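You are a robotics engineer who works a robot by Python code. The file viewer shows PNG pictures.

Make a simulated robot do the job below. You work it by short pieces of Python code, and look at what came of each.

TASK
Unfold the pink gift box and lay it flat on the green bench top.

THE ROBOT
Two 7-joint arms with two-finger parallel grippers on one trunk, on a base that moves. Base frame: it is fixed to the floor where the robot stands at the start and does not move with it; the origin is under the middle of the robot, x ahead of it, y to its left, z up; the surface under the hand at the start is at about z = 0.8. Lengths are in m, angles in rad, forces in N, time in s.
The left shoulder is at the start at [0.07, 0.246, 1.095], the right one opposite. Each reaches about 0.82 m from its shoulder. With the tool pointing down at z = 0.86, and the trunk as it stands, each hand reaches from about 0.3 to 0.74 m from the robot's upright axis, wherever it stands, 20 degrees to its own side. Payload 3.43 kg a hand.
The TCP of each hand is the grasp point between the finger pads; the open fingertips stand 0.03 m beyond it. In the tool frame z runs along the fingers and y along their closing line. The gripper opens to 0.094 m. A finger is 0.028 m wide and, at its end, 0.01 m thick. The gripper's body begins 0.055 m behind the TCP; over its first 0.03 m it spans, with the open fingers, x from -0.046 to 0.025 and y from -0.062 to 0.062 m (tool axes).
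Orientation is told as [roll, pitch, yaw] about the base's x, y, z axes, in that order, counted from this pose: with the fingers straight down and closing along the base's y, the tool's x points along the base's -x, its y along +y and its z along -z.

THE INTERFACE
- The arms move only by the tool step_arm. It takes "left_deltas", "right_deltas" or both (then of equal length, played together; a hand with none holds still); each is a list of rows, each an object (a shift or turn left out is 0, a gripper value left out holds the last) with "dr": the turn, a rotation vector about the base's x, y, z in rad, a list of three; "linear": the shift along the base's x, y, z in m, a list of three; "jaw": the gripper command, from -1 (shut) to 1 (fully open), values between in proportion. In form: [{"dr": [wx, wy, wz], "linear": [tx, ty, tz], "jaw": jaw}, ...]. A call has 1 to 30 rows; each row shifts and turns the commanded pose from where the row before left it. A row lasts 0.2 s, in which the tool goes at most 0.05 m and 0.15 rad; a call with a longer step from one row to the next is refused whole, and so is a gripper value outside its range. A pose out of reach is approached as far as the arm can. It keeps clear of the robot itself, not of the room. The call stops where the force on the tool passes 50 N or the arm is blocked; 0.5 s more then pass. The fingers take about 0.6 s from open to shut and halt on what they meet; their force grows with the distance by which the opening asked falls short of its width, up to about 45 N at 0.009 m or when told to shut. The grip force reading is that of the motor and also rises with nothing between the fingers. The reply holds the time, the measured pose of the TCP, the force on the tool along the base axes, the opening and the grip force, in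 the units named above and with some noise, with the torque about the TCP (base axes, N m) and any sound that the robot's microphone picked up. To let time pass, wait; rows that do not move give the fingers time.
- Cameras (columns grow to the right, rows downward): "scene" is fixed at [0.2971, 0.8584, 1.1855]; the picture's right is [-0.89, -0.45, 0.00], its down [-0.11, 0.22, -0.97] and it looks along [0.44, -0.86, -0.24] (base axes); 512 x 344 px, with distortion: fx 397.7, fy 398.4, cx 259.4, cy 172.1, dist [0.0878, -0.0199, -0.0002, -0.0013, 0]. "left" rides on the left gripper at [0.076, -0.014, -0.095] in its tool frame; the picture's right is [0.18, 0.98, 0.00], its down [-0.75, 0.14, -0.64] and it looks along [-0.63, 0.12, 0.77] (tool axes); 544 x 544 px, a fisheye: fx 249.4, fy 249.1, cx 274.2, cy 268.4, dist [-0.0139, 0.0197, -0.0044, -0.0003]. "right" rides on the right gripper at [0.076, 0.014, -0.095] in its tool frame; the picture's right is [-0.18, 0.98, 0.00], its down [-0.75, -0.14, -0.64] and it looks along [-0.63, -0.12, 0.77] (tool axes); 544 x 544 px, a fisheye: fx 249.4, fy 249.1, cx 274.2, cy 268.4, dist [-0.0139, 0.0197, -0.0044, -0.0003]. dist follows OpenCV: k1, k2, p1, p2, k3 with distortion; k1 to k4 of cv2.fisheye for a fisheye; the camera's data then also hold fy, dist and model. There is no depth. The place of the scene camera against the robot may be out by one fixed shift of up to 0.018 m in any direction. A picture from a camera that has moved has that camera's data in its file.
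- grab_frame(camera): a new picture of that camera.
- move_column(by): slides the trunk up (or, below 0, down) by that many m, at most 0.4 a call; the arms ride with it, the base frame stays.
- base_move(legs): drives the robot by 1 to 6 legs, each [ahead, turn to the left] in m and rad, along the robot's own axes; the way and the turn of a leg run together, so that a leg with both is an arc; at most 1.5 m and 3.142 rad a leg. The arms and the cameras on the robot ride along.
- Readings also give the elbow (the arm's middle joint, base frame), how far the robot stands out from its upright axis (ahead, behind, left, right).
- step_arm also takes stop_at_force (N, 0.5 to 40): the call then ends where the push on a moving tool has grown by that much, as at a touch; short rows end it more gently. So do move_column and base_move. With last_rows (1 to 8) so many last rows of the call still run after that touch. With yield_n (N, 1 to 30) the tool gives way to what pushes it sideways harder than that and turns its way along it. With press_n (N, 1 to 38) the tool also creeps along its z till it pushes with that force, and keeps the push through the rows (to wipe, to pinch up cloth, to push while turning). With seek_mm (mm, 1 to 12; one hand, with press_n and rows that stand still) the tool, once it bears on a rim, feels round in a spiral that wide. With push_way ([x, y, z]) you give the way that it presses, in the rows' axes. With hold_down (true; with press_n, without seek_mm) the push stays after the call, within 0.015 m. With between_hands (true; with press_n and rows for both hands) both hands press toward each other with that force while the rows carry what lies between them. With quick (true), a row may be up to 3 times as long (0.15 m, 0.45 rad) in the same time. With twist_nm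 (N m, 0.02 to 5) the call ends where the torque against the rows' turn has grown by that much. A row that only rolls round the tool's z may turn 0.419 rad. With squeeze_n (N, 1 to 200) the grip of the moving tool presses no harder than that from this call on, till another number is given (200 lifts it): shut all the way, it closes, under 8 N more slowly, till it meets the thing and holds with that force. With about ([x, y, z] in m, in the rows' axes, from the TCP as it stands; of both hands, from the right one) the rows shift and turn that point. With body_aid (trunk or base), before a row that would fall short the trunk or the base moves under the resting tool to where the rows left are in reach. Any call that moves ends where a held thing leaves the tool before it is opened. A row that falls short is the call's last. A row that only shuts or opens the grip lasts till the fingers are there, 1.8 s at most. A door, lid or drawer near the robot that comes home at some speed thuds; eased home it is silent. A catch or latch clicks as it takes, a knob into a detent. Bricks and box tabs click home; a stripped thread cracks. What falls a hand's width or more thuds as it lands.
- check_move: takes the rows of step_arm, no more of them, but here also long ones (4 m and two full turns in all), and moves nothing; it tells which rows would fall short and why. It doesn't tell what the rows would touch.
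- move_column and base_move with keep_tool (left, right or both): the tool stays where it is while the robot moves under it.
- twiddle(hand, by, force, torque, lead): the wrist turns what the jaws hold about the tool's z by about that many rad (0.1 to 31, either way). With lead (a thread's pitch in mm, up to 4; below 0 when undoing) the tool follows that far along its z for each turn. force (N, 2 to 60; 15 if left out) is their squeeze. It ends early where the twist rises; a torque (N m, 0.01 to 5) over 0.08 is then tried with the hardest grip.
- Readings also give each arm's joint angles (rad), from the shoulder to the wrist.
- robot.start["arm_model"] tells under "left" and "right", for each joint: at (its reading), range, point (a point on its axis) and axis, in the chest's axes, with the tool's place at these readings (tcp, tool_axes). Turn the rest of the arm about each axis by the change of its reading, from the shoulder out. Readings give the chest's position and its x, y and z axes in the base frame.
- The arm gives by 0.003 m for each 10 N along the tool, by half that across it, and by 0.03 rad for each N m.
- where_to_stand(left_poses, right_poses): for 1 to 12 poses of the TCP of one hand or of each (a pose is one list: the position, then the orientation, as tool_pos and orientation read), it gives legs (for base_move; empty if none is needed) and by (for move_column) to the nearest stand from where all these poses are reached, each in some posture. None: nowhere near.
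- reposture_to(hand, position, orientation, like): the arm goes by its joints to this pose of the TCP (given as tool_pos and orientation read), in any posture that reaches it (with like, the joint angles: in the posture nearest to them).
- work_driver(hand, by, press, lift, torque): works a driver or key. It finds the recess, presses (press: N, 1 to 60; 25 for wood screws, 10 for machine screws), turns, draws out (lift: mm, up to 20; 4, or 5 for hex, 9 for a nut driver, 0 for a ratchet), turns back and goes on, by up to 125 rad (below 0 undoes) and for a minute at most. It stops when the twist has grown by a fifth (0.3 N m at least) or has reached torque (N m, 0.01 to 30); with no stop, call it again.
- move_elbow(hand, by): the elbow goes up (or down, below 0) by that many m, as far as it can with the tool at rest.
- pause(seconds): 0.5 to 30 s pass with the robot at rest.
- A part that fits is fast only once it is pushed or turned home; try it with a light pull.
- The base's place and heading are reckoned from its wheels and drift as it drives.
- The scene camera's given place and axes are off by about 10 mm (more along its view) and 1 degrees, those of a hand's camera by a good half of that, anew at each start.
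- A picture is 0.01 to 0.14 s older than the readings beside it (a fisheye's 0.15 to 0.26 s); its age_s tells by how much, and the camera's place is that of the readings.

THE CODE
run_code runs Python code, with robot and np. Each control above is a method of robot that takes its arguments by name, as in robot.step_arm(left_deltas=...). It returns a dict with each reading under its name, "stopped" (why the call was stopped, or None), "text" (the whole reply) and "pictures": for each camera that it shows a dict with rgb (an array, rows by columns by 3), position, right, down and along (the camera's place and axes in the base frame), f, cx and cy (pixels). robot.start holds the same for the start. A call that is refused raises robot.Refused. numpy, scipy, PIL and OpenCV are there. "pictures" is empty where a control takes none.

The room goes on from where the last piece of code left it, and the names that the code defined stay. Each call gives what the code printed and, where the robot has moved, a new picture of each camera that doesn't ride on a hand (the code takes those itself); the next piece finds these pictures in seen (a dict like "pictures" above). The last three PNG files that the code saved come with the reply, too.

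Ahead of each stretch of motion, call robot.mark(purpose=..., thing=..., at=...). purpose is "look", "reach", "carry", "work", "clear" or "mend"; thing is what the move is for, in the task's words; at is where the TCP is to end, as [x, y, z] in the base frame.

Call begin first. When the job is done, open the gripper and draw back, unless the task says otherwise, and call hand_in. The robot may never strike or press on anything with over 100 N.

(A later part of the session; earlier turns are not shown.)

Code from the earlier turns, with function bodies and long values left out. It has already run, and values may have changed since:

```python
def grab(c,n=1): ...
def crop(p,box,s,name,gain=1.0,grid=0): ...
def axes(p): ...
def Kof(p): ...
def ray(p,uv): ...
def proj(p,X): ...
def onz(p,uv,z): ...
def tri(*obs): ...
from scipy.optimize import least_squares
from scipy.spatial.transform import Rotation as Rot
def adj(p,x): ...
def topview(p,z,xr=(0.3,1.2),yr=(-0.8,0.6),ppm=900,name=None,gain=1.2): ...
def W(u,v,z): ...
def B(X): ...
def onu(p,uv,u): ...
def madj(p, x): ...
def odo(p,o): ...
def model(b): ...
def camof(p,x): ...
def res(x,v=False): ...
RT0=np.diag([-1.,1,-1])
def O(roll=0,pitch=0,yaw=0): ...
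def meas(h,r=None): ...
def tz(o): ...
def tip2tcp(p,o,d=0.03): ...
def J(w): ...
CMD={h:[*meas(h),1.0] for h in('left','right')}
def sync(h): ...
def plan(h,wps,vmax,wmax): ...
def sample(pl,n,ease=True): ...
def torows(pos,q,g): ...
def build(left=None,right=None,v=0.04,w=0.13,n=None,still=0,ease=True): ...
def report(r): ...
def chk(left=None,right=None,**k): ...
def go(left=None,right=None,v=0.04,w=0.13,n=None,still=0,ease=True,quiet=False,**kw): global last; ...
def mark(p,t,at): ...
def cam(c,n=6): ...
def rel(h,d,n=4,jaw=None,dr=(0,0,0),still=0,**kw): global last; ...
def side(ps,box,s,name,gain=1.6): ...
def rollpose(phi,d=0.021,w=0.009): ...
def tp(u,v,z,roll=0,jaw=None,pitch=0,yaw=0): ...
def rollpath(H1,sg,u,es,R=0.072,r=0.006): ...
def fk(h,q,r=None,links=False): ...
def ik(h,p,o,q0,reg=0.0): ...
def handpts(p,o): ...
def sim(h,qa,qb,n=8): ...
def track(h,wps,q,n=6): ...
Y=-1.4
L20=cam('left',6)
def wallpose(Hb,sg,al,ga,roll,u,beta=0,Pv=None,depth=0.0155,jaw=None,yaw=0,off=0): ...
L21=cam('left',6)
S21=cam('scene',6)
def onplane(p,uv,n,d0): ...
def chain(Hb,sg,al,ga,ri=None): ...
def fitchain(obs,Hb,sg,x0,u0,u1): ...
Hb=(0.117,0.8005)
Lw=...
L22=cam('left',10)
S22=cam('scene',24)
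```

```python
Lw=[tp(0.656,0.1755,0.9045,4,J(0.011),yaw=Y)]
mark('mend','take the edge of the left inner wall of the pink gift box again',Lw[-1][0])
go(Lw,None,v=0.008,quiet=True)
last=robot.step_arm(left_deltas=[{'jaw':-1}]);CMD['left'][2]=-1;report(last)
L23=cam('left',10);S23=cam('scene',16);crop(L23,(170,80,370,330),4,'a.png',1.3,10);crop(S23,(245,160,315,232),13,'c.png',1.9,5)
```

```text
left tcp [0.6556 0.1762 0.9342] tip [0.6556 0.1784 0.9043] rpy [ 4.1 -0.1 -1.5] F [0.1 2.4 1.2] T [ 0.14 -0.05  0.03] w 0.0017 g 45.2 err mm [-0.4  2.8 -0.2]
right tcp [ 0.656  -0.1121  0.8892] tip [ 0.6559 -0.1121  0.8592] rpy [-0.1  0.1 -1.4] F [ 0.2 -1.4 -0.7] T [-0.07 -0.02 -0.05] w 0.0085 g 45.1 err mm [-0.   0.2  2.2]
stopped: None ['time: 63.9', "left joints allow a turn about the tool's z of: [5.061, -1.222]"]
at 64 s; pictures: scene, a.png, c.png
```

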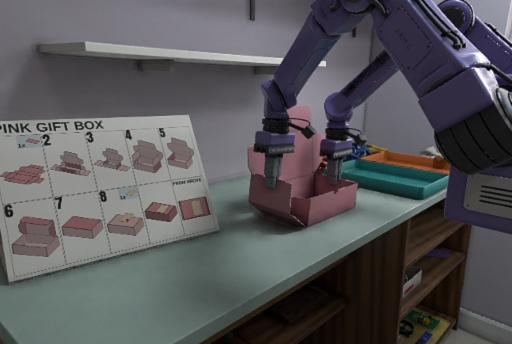

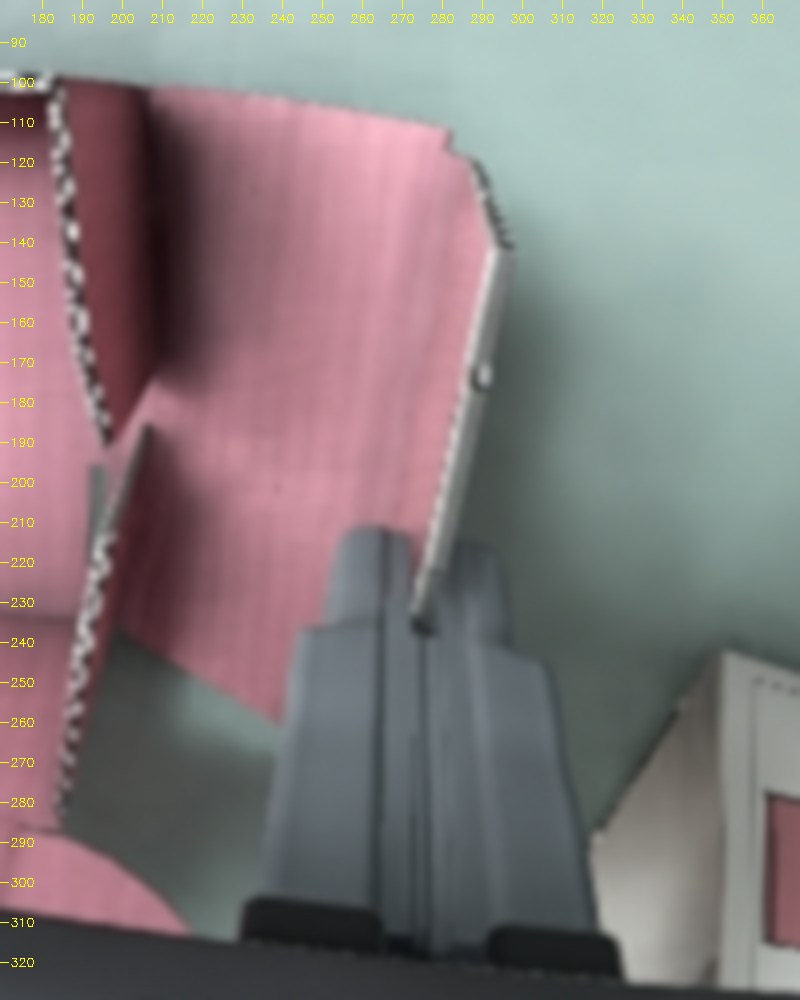

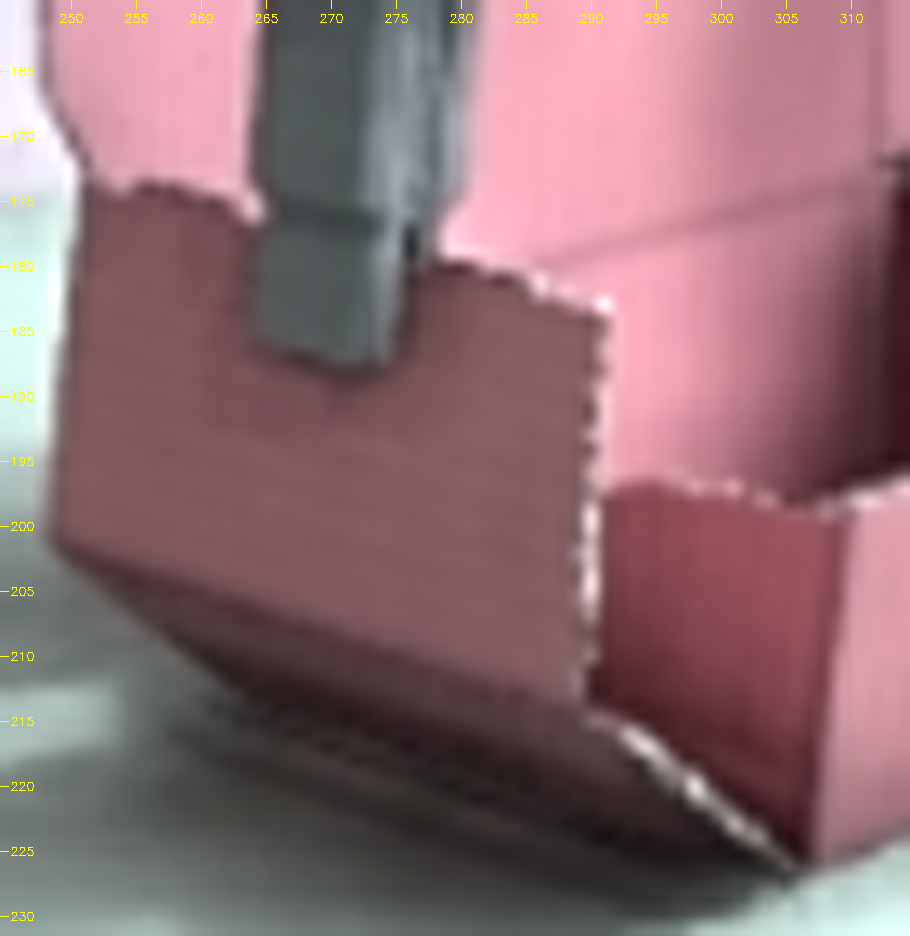

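```python
Lw=[wallpose(Hb,1,a,g,g,0.656,yaw=Y,depth=0.0165) for a,g in[(47,7),(41,19),(35,30),(29,41),(22,52),(16,62)]]
mark('work','bend the left wall fold of the pink gift box past straight',Lw[-1][0])
go(Lw,None,v=0.012,w=0.10,still=3)
print([l for l in last['text'].split('\n') if 'mean' in l])
L24=cam('left',6);S24=cam('scene',12);crop(L24,(0,0,544,544),2,'a.png',1.3,50);crop(S24,(235,150,325,232),12,'c.png',1.9,5)
```

```text
left tcp [0.6561 0.2189 0.9195] tip [0.6555 0.1924 0.9054] rpy [-61.9   0.1  -1.3] F [ 0.2  1.2 -0.1] T [ 0.15 -0.01  0.03] w 0.0017 g 44.6 err mm [-0.6  1.8  1.6]
right tcp [ 0.6561 -0.112   0.8893] tip [ 0.6561 -0.1119  0.8593] rpy [ 0.1  0.1 -1.4] F [-0.4 -1.3 -0.1] T [ 0.03 -0.01  0.12] w 0.0085 g 45.0 err mm [0.1 0.3 2.3]
stopped: None ['time: 67.3', "left joints allow a turn about the tool's z of: [3.316, -3.316]"]
['left_mean force: [0.67, 0.6, -0.53]', 'right_mean force: [-0.66, -0.4, 0.2]']
at 67 s; pictures: scene, a.png, c.png
```

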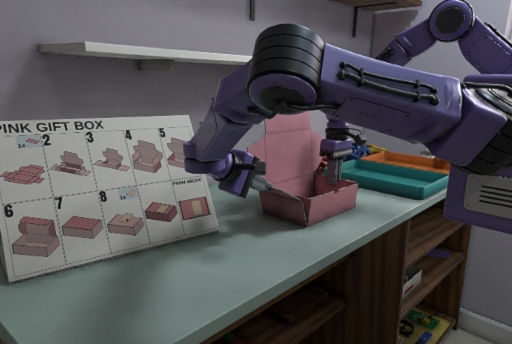

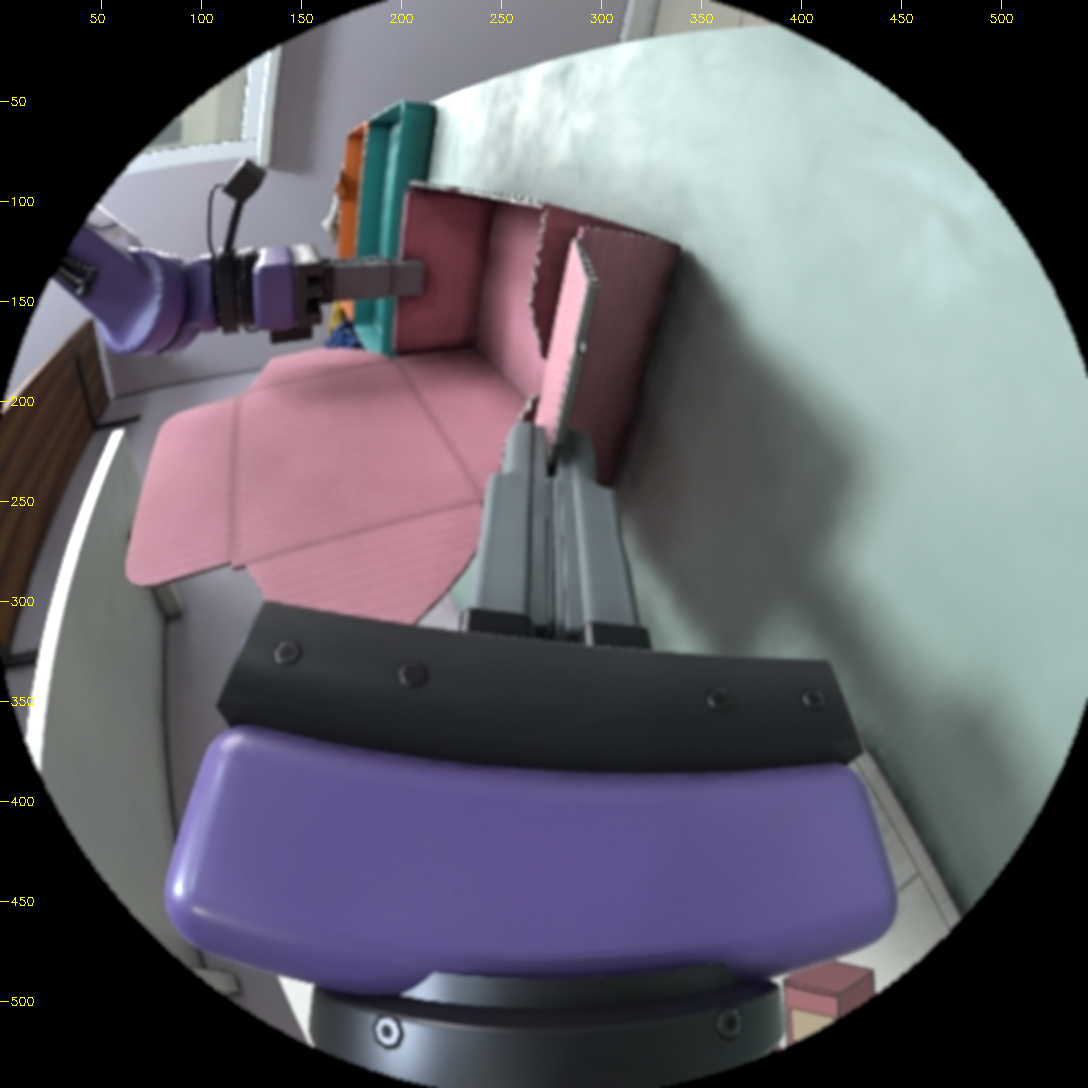

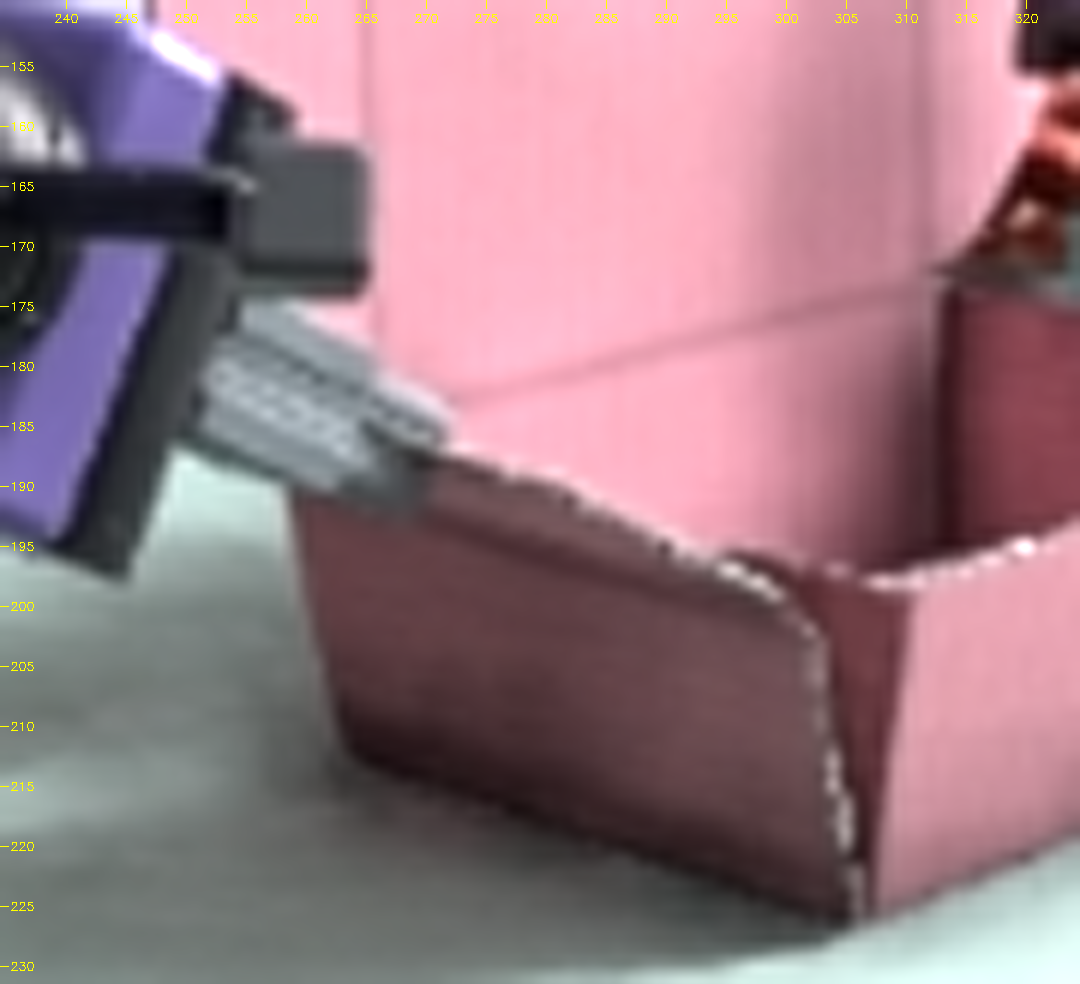

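```python
Lw=[wallpose(Hb,1,a,g,g,0.656,yaw=Y,depth=0.0165) for a,g in[(24,51),(33,41)]]
Lw.append(wallpose(Hb,1,36,38,38,0.656,yaw=Y,depth=0.0165,jaw=J(0.02)))
mark('work','straighten the left side wall of the pink gift box',Lw[-1][0])
go(Lw[:2],None,v=0.012,w=0.10,quiet=True)
go([wallpose(Hb,1,36,38,38,0.656,yaw=Y,depth=0.0165,jaw=J(0.055))],None,n=3,still=2)
L25=cam('left',6);S25=cam('scene',16);crop(L25,(0,0,544,544),2,'a.png',1.3,50);crop(S25,(235,150,325,232),12,'c.png',1.9,5)
```

```text
left tcp [0.6566 0.2179 0.9338] tip [0.6561 0.1994 0.9102] rpy [-38.   -0.2  -1.6] F [-0.1 -0.8 -0.5] T [0.01 0.02 0.  ] w 0.0551 g 0.1 err mm [0.1 0.2 0.1]
right tcp [ 0.6561 -0.1119  0.8892] tip [ 0.656  -0.1118  0.8592] rpy [ 0.1  0.1 -1.5] F [-0.2 -0.7  0.2] T [ 0.02 -0.02  0.02] w 0.0085 g 45.2 err mm [0.1 0.4 2.2]
stopped: None ['time: 70.0', "left joints allow a turn about the tool's z of: [3.84, -3.316]"]
at 70 s; pictures: scene, a.png, c.png
```

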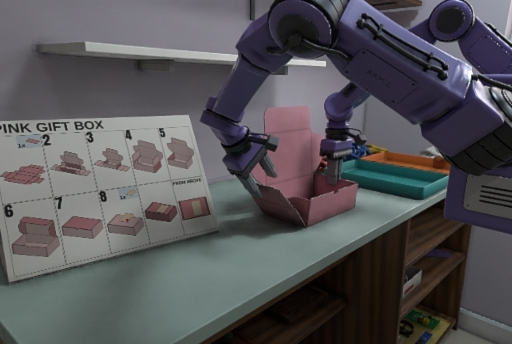

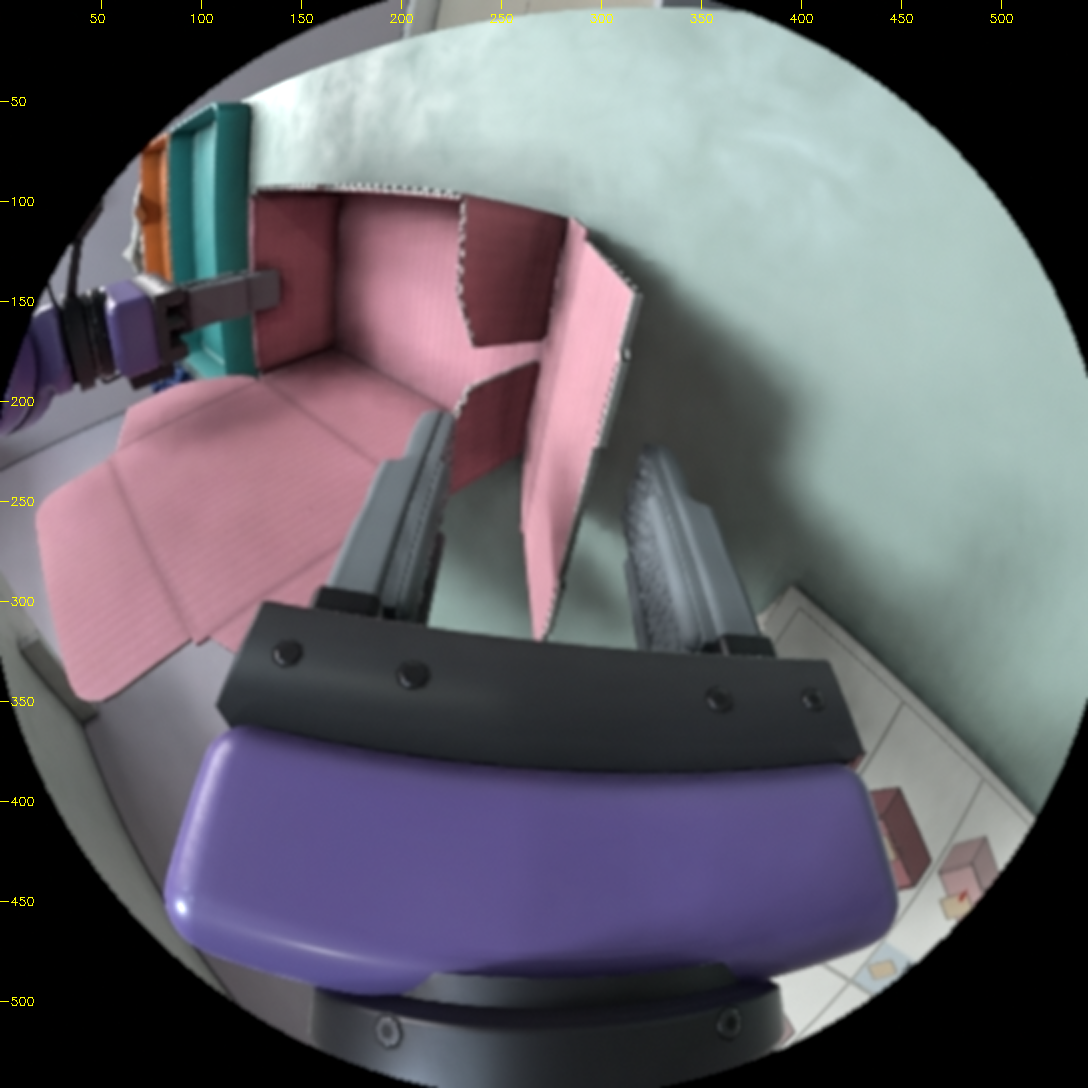

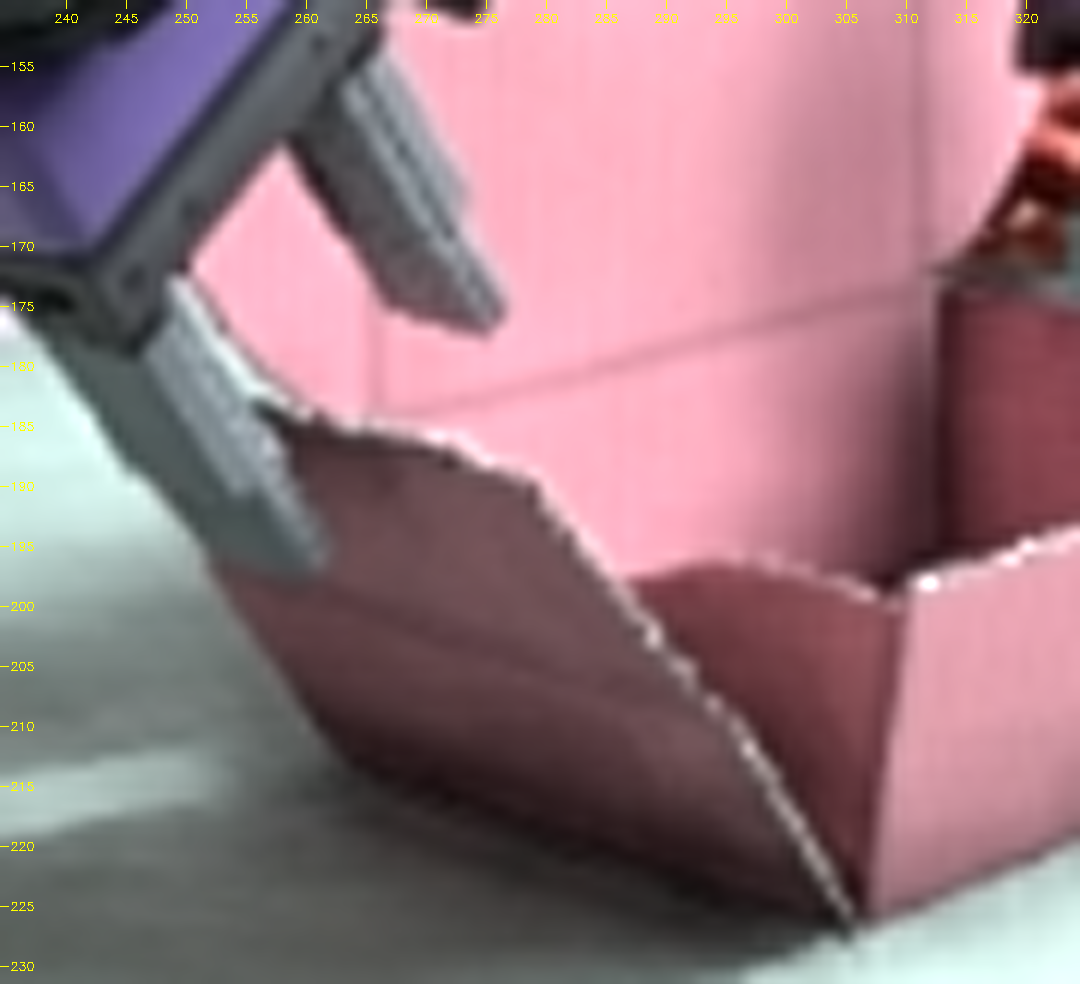

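```python
for k,o in {'free corner':[(L25,(319.5,146.5)),(S25,(279.3,190))],'outer top':[(L25,(291,112)),(S25,(296,209.5))]}.items():
    X,e=tri(*o);print(k,B(X),e)
print(fitchain([(L25,3,(319.5,146.5)),(L25,1,(291,112)),(S25,3,(279.3,190)),(S25,1,(296,209.5))],(0.1175,0.80),1,[38,42],0.590,0.596))
print(fitchain([(L24,3,(297.5,141)),(L24,1,(290,114)),(S24,1,(302.3,202.5))],(0.1175,0.80),1,[16,62],0.590,0.596))
```

```text
free corner [0.5996 0.2166 0.9125] [array([-1. , -1.6]), array([-0.4,  0.1])]
outer top [0.5904 0.1602 0.8546] [array([0.1, 0.2]), array([ 0.1, -0. ])]
(array([37.8258, 44.7912]), array([ 1.7, -7.8,  0.5,  0.1,  0.4, -0.6, -0.6, -1.7]))
(array([14.2661, 62.6435]), array([ 1.2, -6.1,  2. , -0.9,  0.2, -2.5]))
at 70 s; pictures: none, as the robot has not moved
```

```python
def build(left=None,right=None,v=0.04,w=0.13,n=None,still=0,ease=True):
    pls={h:plan(h,x,v,w) for h,x in(('left',left),('right',right)) if x}
    if left and right and len(left)==len(right):
        s=np.r_[0,np.cumsum(np.maximum(np.diff(pls['left'][0]),np.diff(pls['right'][0])))]
        pls={h:(s,)+p[1:] for h,p in pls.items()}
    if n is None:
        n=int(np.ceil(max(p[0][-1] for p in pls.values())+(1.4 if ease else 0)))
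    while True:
        sm={h:sample(p,n,ease) for h,p in pls.items()}
        rows={h:torows(*x) for h,x in sm.items()}
        if all(np.linalg.norm(q['linear'])<0.0495 and np.linalg.norm(q['dr'])<0.149 for x in rows.values() for q in x): break
        n+=1
    for h in rows: rows[h]+= [{'jaw':rows[h][-1]['jaw']}]*still
    return rows,sm
def about(pose,P,axis,deg,lift=0.0,jaw=None):
    R=Rot.from_rotvec(np.array(axis,float)/np.linalg.norm(axis)*np.radians(deg));P=np.array(P,float)
    return (P+R.apply(pose[0]-P)+np.array([0,0,lift]),R*pose[1],jaw if jaw is not None else (pose[2] if len(pose)>2 else None))
CMD['right'][0]=CMD['right'][0]+np.array([0,0.0002,0.0022])
ax=(np.cos(np.radians(Y)),np.sin(np.radians(Y)),0);Pv=(0.656,-0.1168,0.7987)
R00=(CMD['right'][0].copy(),CMD['right'][1],-1)
def both(al,ga,be,jaw=None):
    lf=0.0012*min(be/8,1)
    return about(wallpose(Hb,1,al,ga,ga,0.656,yaw=Y,depth=0.0165,jaw=jaw),Pv,ax,be,lf),about(R00,Pv,ax,be,lf)
seq=[both(*x) for x in[(50,53,4),(64,66,9),(78,79,15),(92,92,21),(104,103,26),(114,112,29)]]
for s_ in seq: print(s_[0][0],s_[0][1].as_euler('xyz',degrees=True)[0],s_[1][0])
G0=wallpose(Hb,1,38,44,44,0.656,yaw=Y,depth=0.0165,jaw=J(0.012))
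chk([G0]+[s_[0] for s_ in seq],[R00]+[s_[1] for s_ in seq],v=0.015,w=0.1)
```

```text
[0.6564 0.2396 0.93  ] -49.00000000000001 [ 0.6558 -0.1184  0.8899]
[0.6563 0.2524 0.9315] -57.00000000000001 [ 0.6557 -0.1263  0.89  ]
[0.6562 0.2581 0.9366] -63.999999999999986 [ 0.6554 -0.1357  0.8885]
[0.6561 0.2587 0.9397] -70.99999999999999 [ 0.6552 -0.1448  0.8861]
[0.6561 0.2556 0.9402] -77.0 [ 0.655  -0.1522  0.8833]
[0.6562 0.2529 0.9324] -83.00000000000001 [ 0.6549 -0.1566  0.8813]
10 every row is in reach
at 70 s; pictures: scene
```

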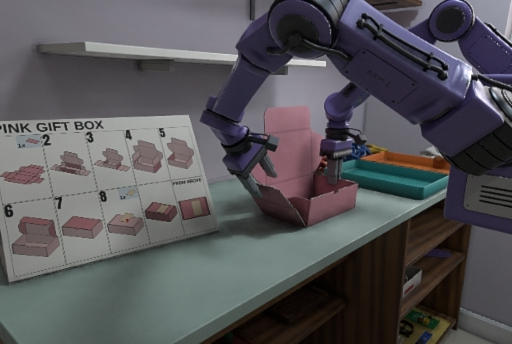

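```python
mark('work','bend the left side wall of the pink gift box out past flat',seq[-1][0][0])
go([G0],None,v=0.012,quiet=True)
last=robot.step_arm(left_deltas=[{'jaw':-1}]);CMD['left'][2]=-1;report(last)
go([s_[0] for s_ in seq],[s_[1] for s_ in seq],v=0.012,w=0.075,still=2)
L26=cam('left',6);S26=cam('scene',12);crop(L26,(0,0,544,544),2,'a.png',1.3,50);crop(S26,(225,100,385,240),8,'c.png',1.7,10)
```

```text
left tcp [0.6567 0.2271 0.9267] tip [0.656  0.2064 0.9051] rpy [-43.8   0.1  -1.8] F [-0.3  0.3 -0.7] T [0.03 0.03 0.08] w 0.0016 g 45.2 err mm [0.2 0.3 0.7]
right tcp [ 0.6561 -0.112   0.8892] tip [ 0.656  -0.1119  0.8592] rpy [ 0.1  0.2 -1.4] F [ 0.7 -0.  -0.2] T [-0.   -0.09  0.03] w 0.0085 g 45.0 err mm [ 0.1  0.1 -0. ]
stopped: None ['time: 71.6', "left joints allow a turn about the tool's z of: [3.665, -3.316]"]
left tcp [0.6552 0.2535 0.9318] tip [0.6545 0.2237 0.9282] rpy [-83.1  -0.3  -1.4] F [ 0.4 -2.9 -0.3] T [-0.02  0.08 -0.02] w 0.0016 g 44.8 err mm [-1.   0.6 -0.6]
right tcp [ 0.6551 -0.1551  0.8808] tip [ 0.6555 -0.1407  0.8545] rpy [28.8 -0.1 -1.2] F [-0.8  3.4  0.2] T [-0.22 -0.06  0.23] w 0.0085 g 44.6 err mm [ 0.2  1.4 -0.5]
stopped: None ['time: 74.4', "left joints allow a turn about the tool's z of: [3.142, -3.316]", "right joints allow a turn about the tool's z of: [3.316, -3.84]"]
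at 74 s; pictures: scene, a.png, c.png
```

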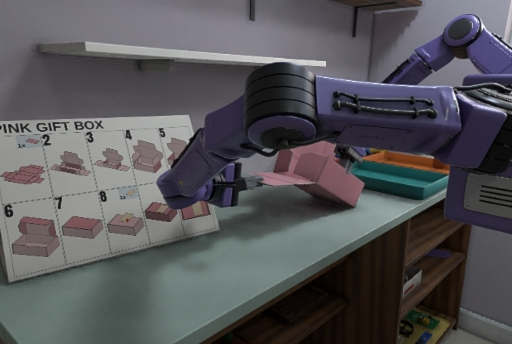

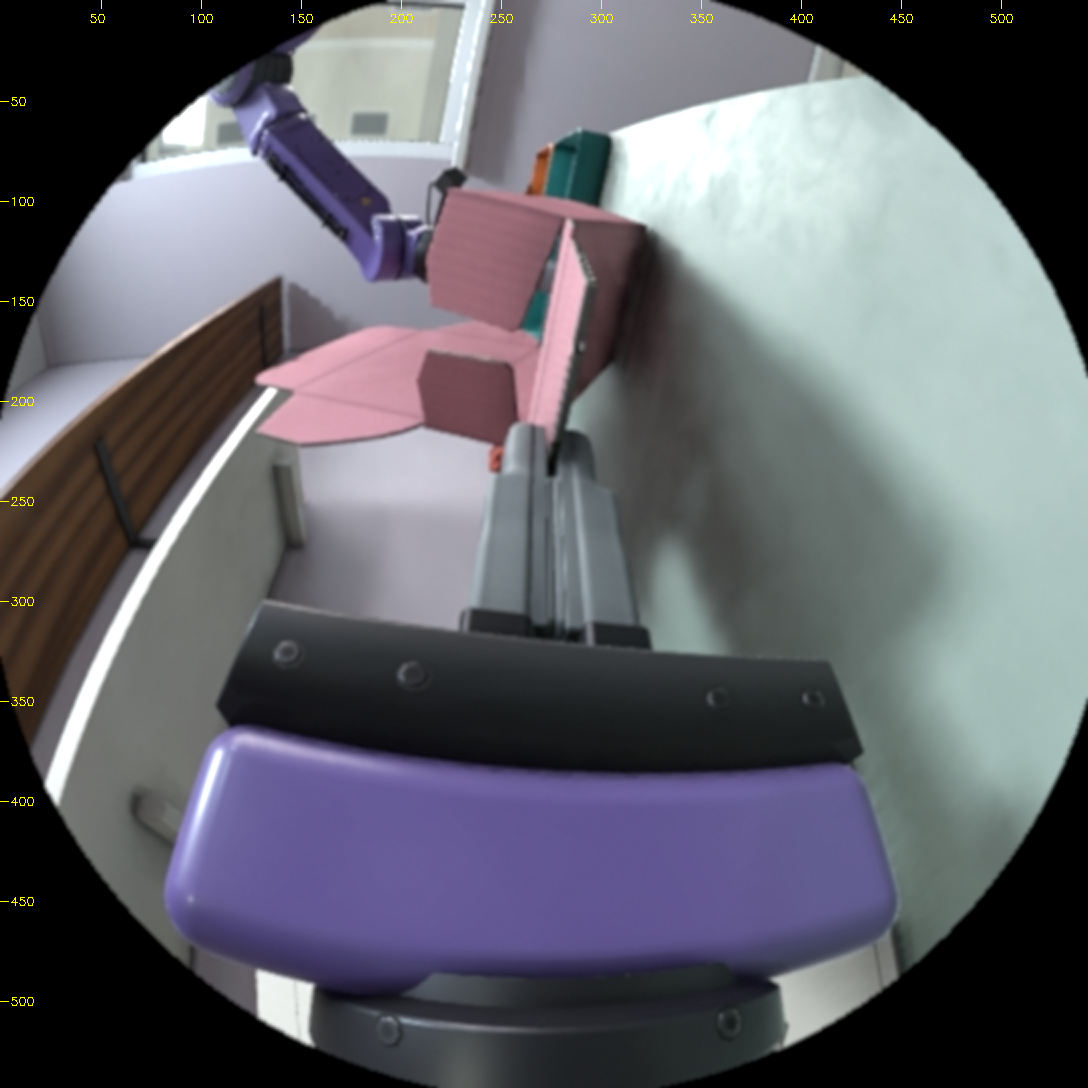

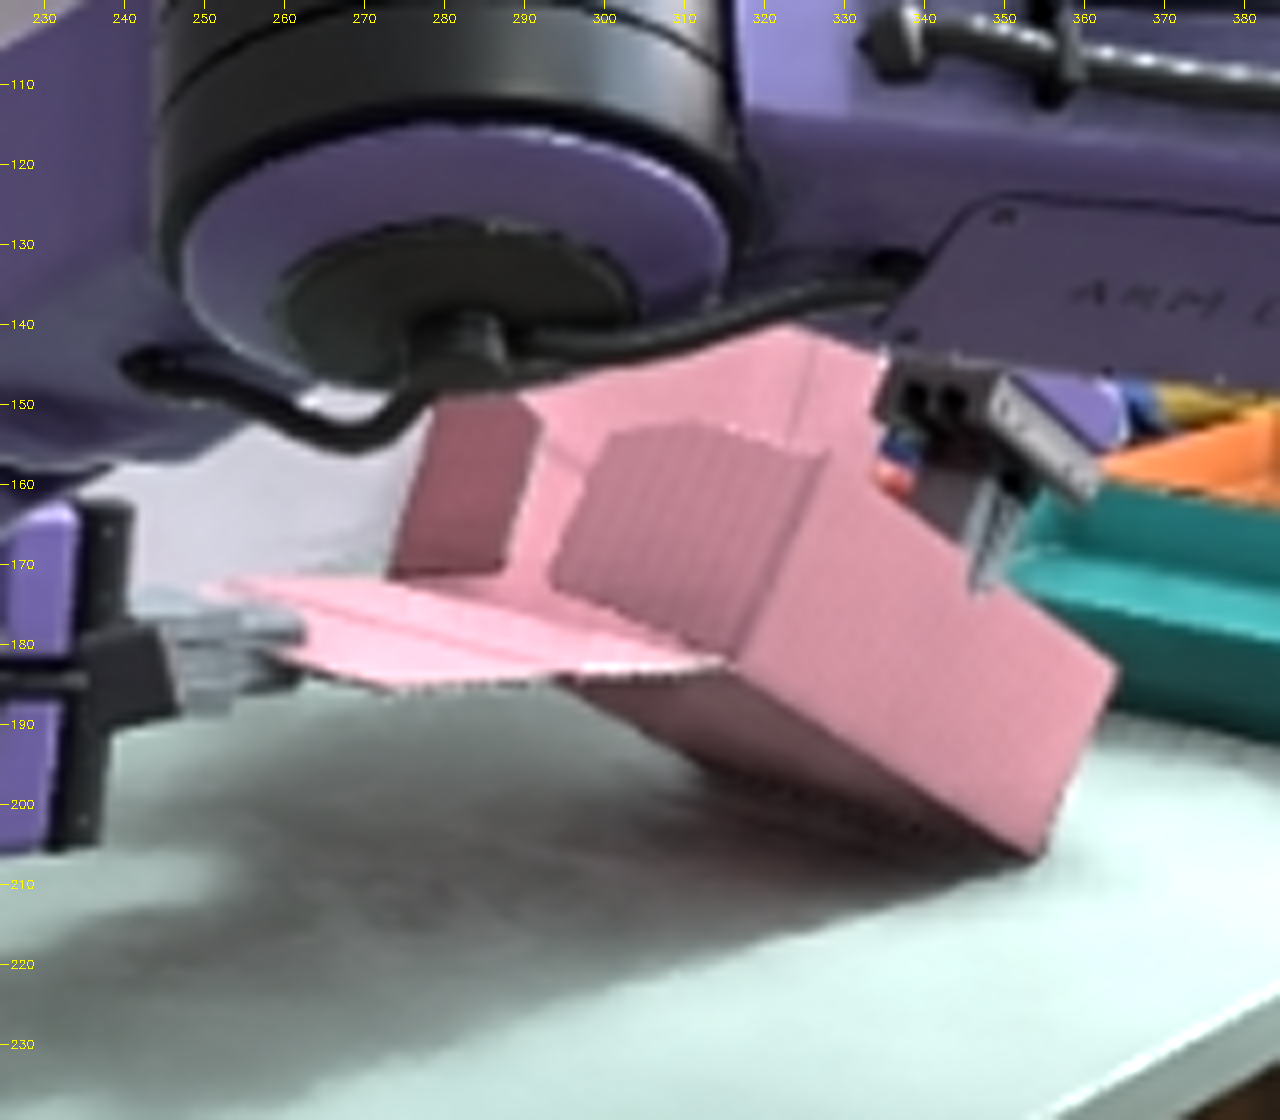

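```python
seq=[both(*x) for x in[(103,104,26),(93,96,22)]]
mark('work','ease the left side wall of the pink gift box back to flat',seq[-1][0][0])
go([s_[0] for s_ in seq],[s_[1] for s_ in seq],v=0.012,w=0.075,quiet=True)
p,o=seq[-1][0][:2]
Lw=[(p-0.002*tz(o),o,J(0.022)),(p-0.035*tz(o),o,J(0.022)),tp(0.65,0.268,0.93,-55,J(0.01),yaw=Y),tp(0.645,0.22,0.925,-35,-1,yaw=Y)]
Rw=[seq[-1][1],seq[-1][1],both(90,90,12)[1],R00]
mark('clear','let go of the left side wall and set the pink gift box down',Lw[-1][0])
go(Lw,Rw,v=0.02,w=0.085,still=1)
L27=cam('left',6);S27=cam('scene',12);crop(L27,(0,0,544,544),2,'a.png',1.3,50);crop(S27,(215,100,375,250),7,'c.png',1.7,10)
```

```text
left tcp [0.6465 0.2372 0.9497] tip [0.646  0.2199 0.9252] rpy [-35.2   0.   -1.7] F [0.8 0.  0. ] T [-0.04 -0.02 -0.01] w 0.0 g 31.6 err mm [ 1.1 -0.   0.1]
right tcp [ 0.6571 -0.1123  0.8899] tip [ 0.6571 -0.1123  0.8599] rpy [ 0.1 -0.1 -1.7] F [-0.5 -0.8  1.5] T [ 0.06 -0.16 -0.01] w 0.0085 g 44.4 err mm [ 1.1 -0.2  0.7]
stopped: None ['time: 79.0', "left joints allow a turn about the tool's z of: [3.84, -3.316]", "right joints allow a turn about the tool's z of: [0.349, -4.538]"]
at 79 s; pictures: scene, a.png, c.png
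```

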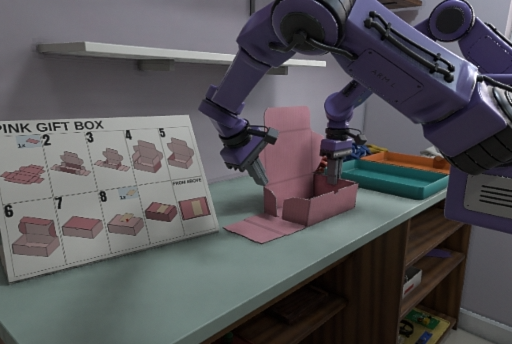

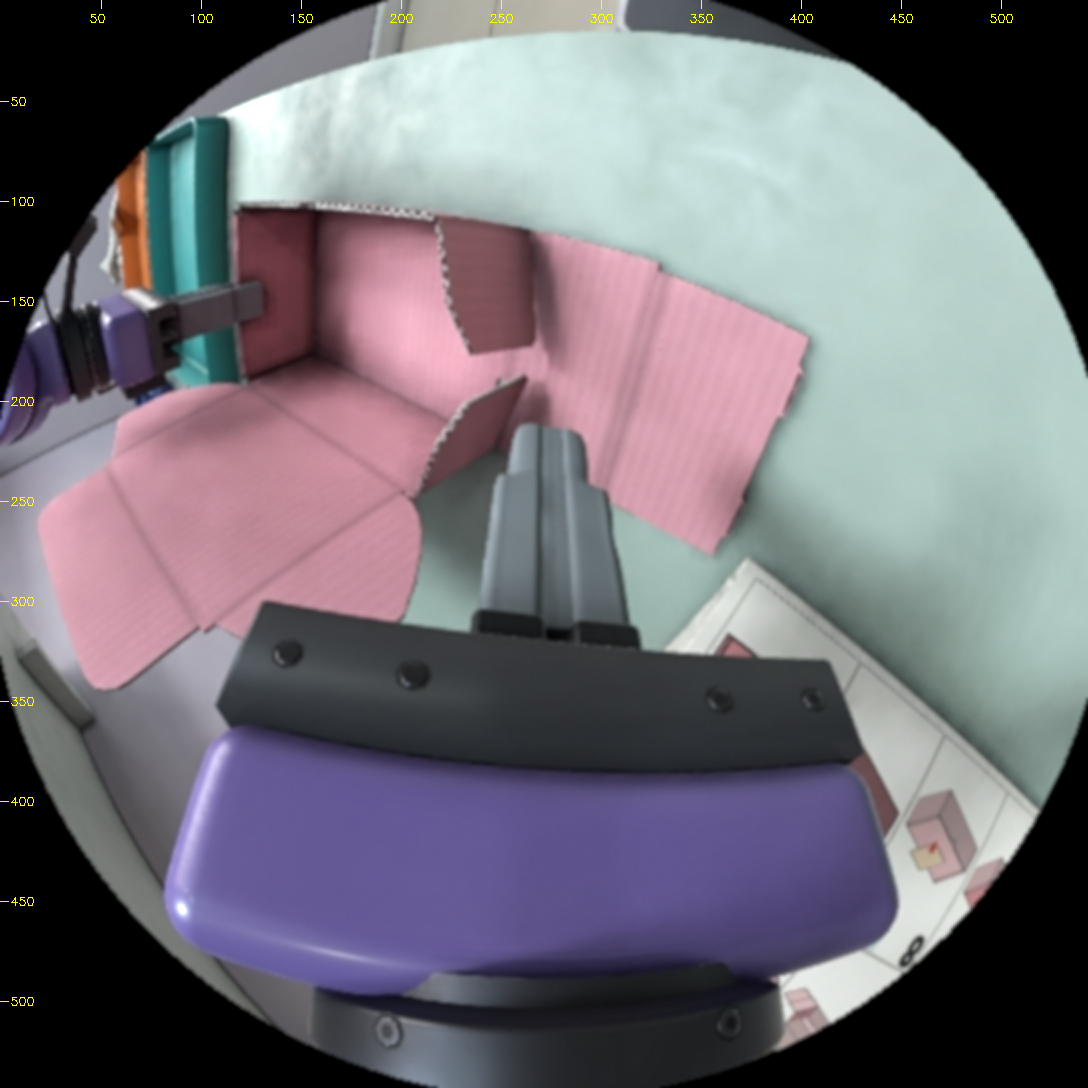

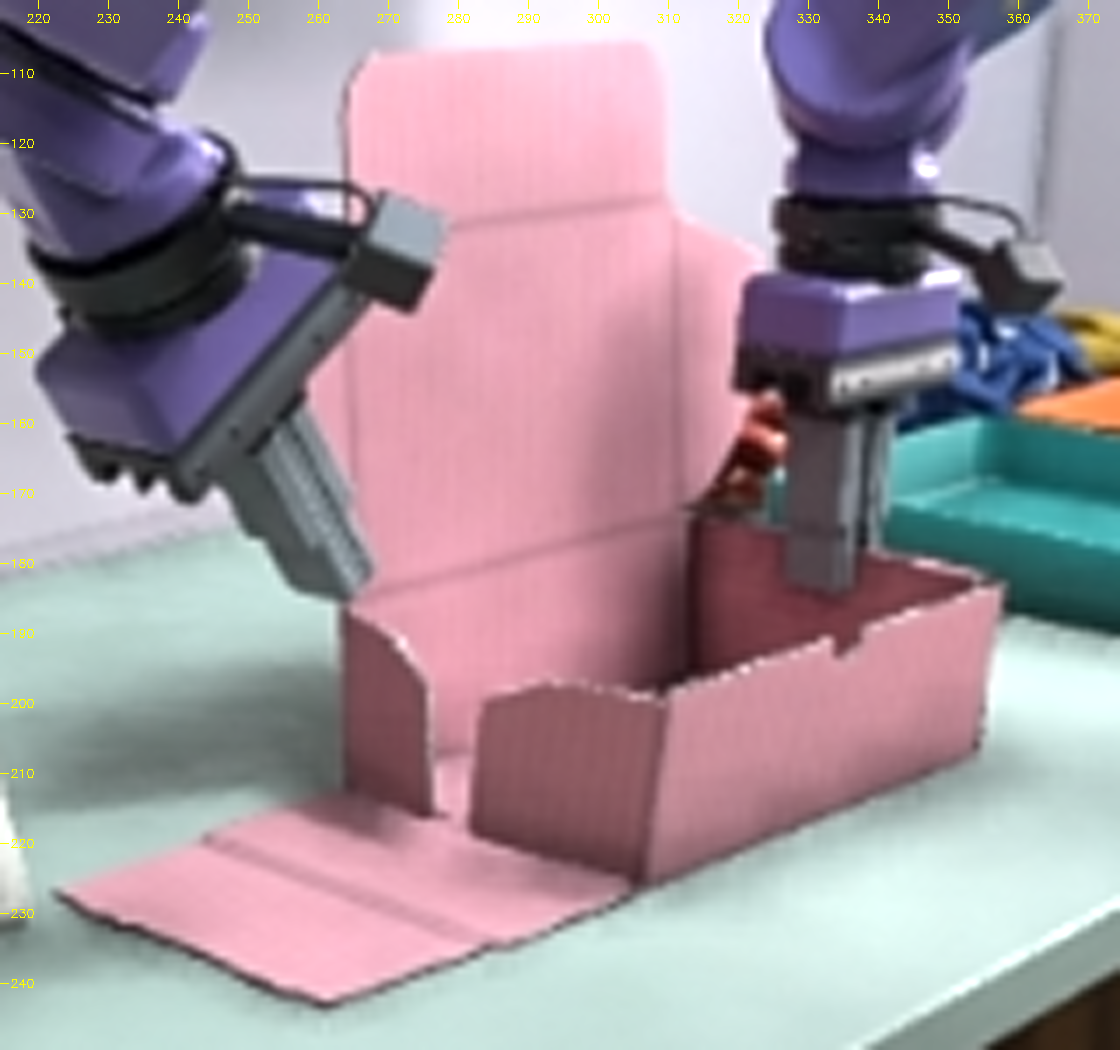

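```python
for k,o in {'front ear tip top':[(L27,(235,176)),(S27,(283.5,200))],'front ear tip bot':[(L27,(266.5,171.5)),(S27,(282,218.5))],'front hinge top':[(L27,(218,107.5)),(S27,(309.5,199.5))],'back ear tip bot':[(L27,(262.5,188)),(S27,(276.3,216))],'back hinge top':[(L27,(207,247)),(S27,(264,185.5))],'wall corner front':[(L27,(404,169)),(S27,(262,243))],'wall corner back':[(L27,(357,277)),(S27,(222.5,227.3))],'outer top front':[(L27,(330,131)),(S27,(287.5,235))]}.items():
    X,e=tri(*o);print(k,B(X),e)
print('dust', [onplane(L27,uv,(1,0,0),0.7375) for uv in[(209,255),(211,280),(203,310)]])
print('sheet',B(onz(L27,(374,279),0.80)))
```

```text
front ear tip top [0.6521 0.1296 0.8578] [array([0.9, 1.2]), array([ 0.6, -0.2])]
front ear tip bot [0.6554 0.1304 0.8068] [array([0.3, 0.4]), array([ 0.2, -0. ])]
front hinge top [0.5855 0.1114 0.8707] [array([1. , 0.7]), array([ 0.4, -0.3])]
back ear tip bot [0.6763 0.1288 0.8078] [array([0.2, 0.3]), array([ 0.2, -0. ])]
back hinge top [0.7404 0.1072 0.8736] [array([0.2, 0.5]), array([0.2, 0. ])]
wall corner front [0.6031 0.268  0.7981] [array([-0.3, -0.7]), array([-0.3, -0. ])]
wall corner back [0.735  0.2659 0.798 ] [array([0. , 0.4]), array([0.2, 0.1])]
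outer top front [0.5926 0.1885 0.7968] [array([-0.4, -0.6]), array([-0.3,  0. ])]
dust [array([0.7375, 0.1223, 0.8847]), array([0.7375, 0.153 , 0.9112]), array([0.7375, 0.1754, 0.9431])]
sheet [0.7247 0.2843 0.8   ]
at 79 s; pictures: none, as the robot has not moved
```

```python
def fingerpts(o,ztip,ztop=0.870):
    Rt=o.as_matrix()@RT0;out=[]
    for x in(-0.014,0.014):
        for sy in(-1,1):
            for s in np.arange(0,0.06,0.002):
                q=Rt@np.array([x,sy*(0.010 if s<0.02 else 0.0145),-s])
                if q[2]+ztip<ztop: out.append(q)
    return np.array(out)
def earpose(H,su,sv,th,o,z,r=0.05,gap=0.0):
    """su: +1 front ear (points to +u when shut), -1 back ear; sv: +1 left, -1 right"""
    t=np.radians(th);d=np.array([su*np.cos(t),sv*np.sin(t),0]);n=np.array([su*np.sin(t),-sv*np.cos(t),0])
    F=fingerpts(o,z);k=F@n;c=F[k<k.min()+0.0015].mean(0);c=c+n*(k.min()-c@n)
    T=np.array([H[0],H[1],0])+r*d+(0.0015+gap)*n-c;T[2]=z
    return (tip2tcp(T,o),o,-1)
def bodypts(p,o,cam_y=-0.014):
    Rt=o.as_matrix()@RT0
    body=[(x,y,z) for x in(-0.025,0.025) for y in(-0.062,0.062) for z in(-0.055,-0.105)]
    box=[(-0.046,y,z) for y in(-0.025,0.025) for z in(-0.06,-0.1)]
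    cm=[(x,cam_y+y,z) for x,z in((0.085,-0.088),(0.103,-0.108),(0.068,-0.105)) for y in(-0.015,0.015)]
    return [np.array([p+Rt@np.array(l) for l in L_]) for L_ in(body,box,cm)]
Hk=(0.7385,0.109);Hf=(0.587,0.113)
Bk=[earpose(Hk,-1,1,th,O(ro,pi,Y),z,r,g) for th,ro,pi,z,r,g in[(17,-5,-22,0.842,0.052,0.008),(35,-8,-24,0.84,0.052,0),(55,-12,-27,0.838,0.052,0),(75,-16,-31,0.835,0.053,0),(95,-20,-34,0.832,0.054,0),(116,-22,-36,0.83,0.055,0)]]
for p,o,_ in Bk:
    b,x_,c=bodypts(p,o);print('tip',p+0.03*tz(o),'body maxu',b[:,0].max().round(3),'minz',b[:,2].min().round(3),'box',x_[x_[:,0].argmax()],'cam low',c[c[:,2].argmin()])
pre=[tp(0.665,0.15,0.915,-18,-1,pitch=-12,yaw=Y),(Bk[0][0]+np.array([-0.012,0,0.045]),Bk[0][1],-1)]
chk(pre+Bk,None,v=0.02)
```

```text
tip [0.6803 0.0989 0.842 ] body maxu 0.676 minz 0.906 box [0.691  0.1314 0.9403] cam low [0.5578 0.1131 0.9191]
tip [0.6904 0.1196 0.84  ] body maxu 0.684 minz 0.899 box [0.6985 0.1567 0.937 ] cam low [0.5658 0.1401 0.912 ]
tip [0.6945 0.1402 0.838 ] body maxu 0.687 minz 0.889 box [0.699  0.1833 0.9327] cam low [0.5672 0.1689 0.9021]
tip [0.7098 0.1501 0.835 ] body maxu 0.7 minz 0.878 box [0.7094 0.199  0.9269] cam low [0.5795 0.1868 0.8882]
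tip [0.7279 0.1536 0.832 ] body maxu 0.718 minz 0.867 box [0.7249 0.2079 0.9207] cam low [0.5967 0.1981 0.8761]
tip [0.7523 0.1685 0.83  ] body maxu 0.742 minz 0.86 box [0.7474 0.2255 0.917 ] cam low [0.6206 0.2168 0.8682]
17 every row is in reach
at 79 s; pictures: scene
```

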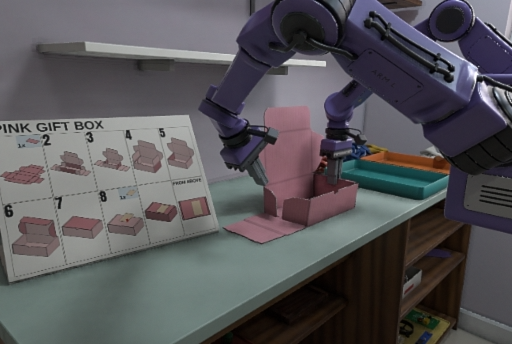

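```python
Bk=[earpose(Hk,-1,1,th,O(ro,pi,Y),z,r,g) for th,ro,pi,z,r,g in[(17,-5,-22,0.842,0.052,0.010),(35,-8,-25,0.84,0.052,0),(55,-12,-29,0.838,0.052,0),(75,-16,-33,0.835,0.053,0),(95,-20,-37,0.832,0.054,0),(117,-23,-40,0.83,0.055,0)]]
pre=[tp(0.66,0.14,0.912,-16,-1,pitch=-13,yaw=Y),(Bk[0][0]+np.array([-0.012,-0.002,0.04]),Bk[0][1],-1)]
mark('work','swing the back left ear of the pink gift box open',Bk[-1][0])
go(pre+Bk,None,v=0.018,still=2)
L28=cam('left',6);S28=cam('scene',12);crop(L28,(0,0,544,544),2,'a.png',1.3,50);crop(S28,(195,100,375,250),7,'c.png',1.7,10)
```

```text
left tcp [0.7357 0.1836 0.8503] tip [0.7532 0.1715 0.8291] rpy [-22.6 -40.   -1.9] F [-0.4 -0.2 -0.7] T [-0.01  0.03  0.  ] w 0.0 g 31.6 err mm [-0.9  3.5 -0.9]
right tcp [ 0.6572 -0.112   0.8899] tip [ 0.6572 -0.1119  0.8599] rpy [ 0.2 -0.1 -1.8] F [-1.1  0.1  3. ] T [ 0.   -0.11 -0.13] w 0.0085 g 44.9 err mm [1.2 0.1 0.7]
stopped: None ['time: 83.2', "left joints allow a turn about the tool's z of: [3.84, -5.934]"]
at 83 s; pictures: scene, a.png, c.png
```

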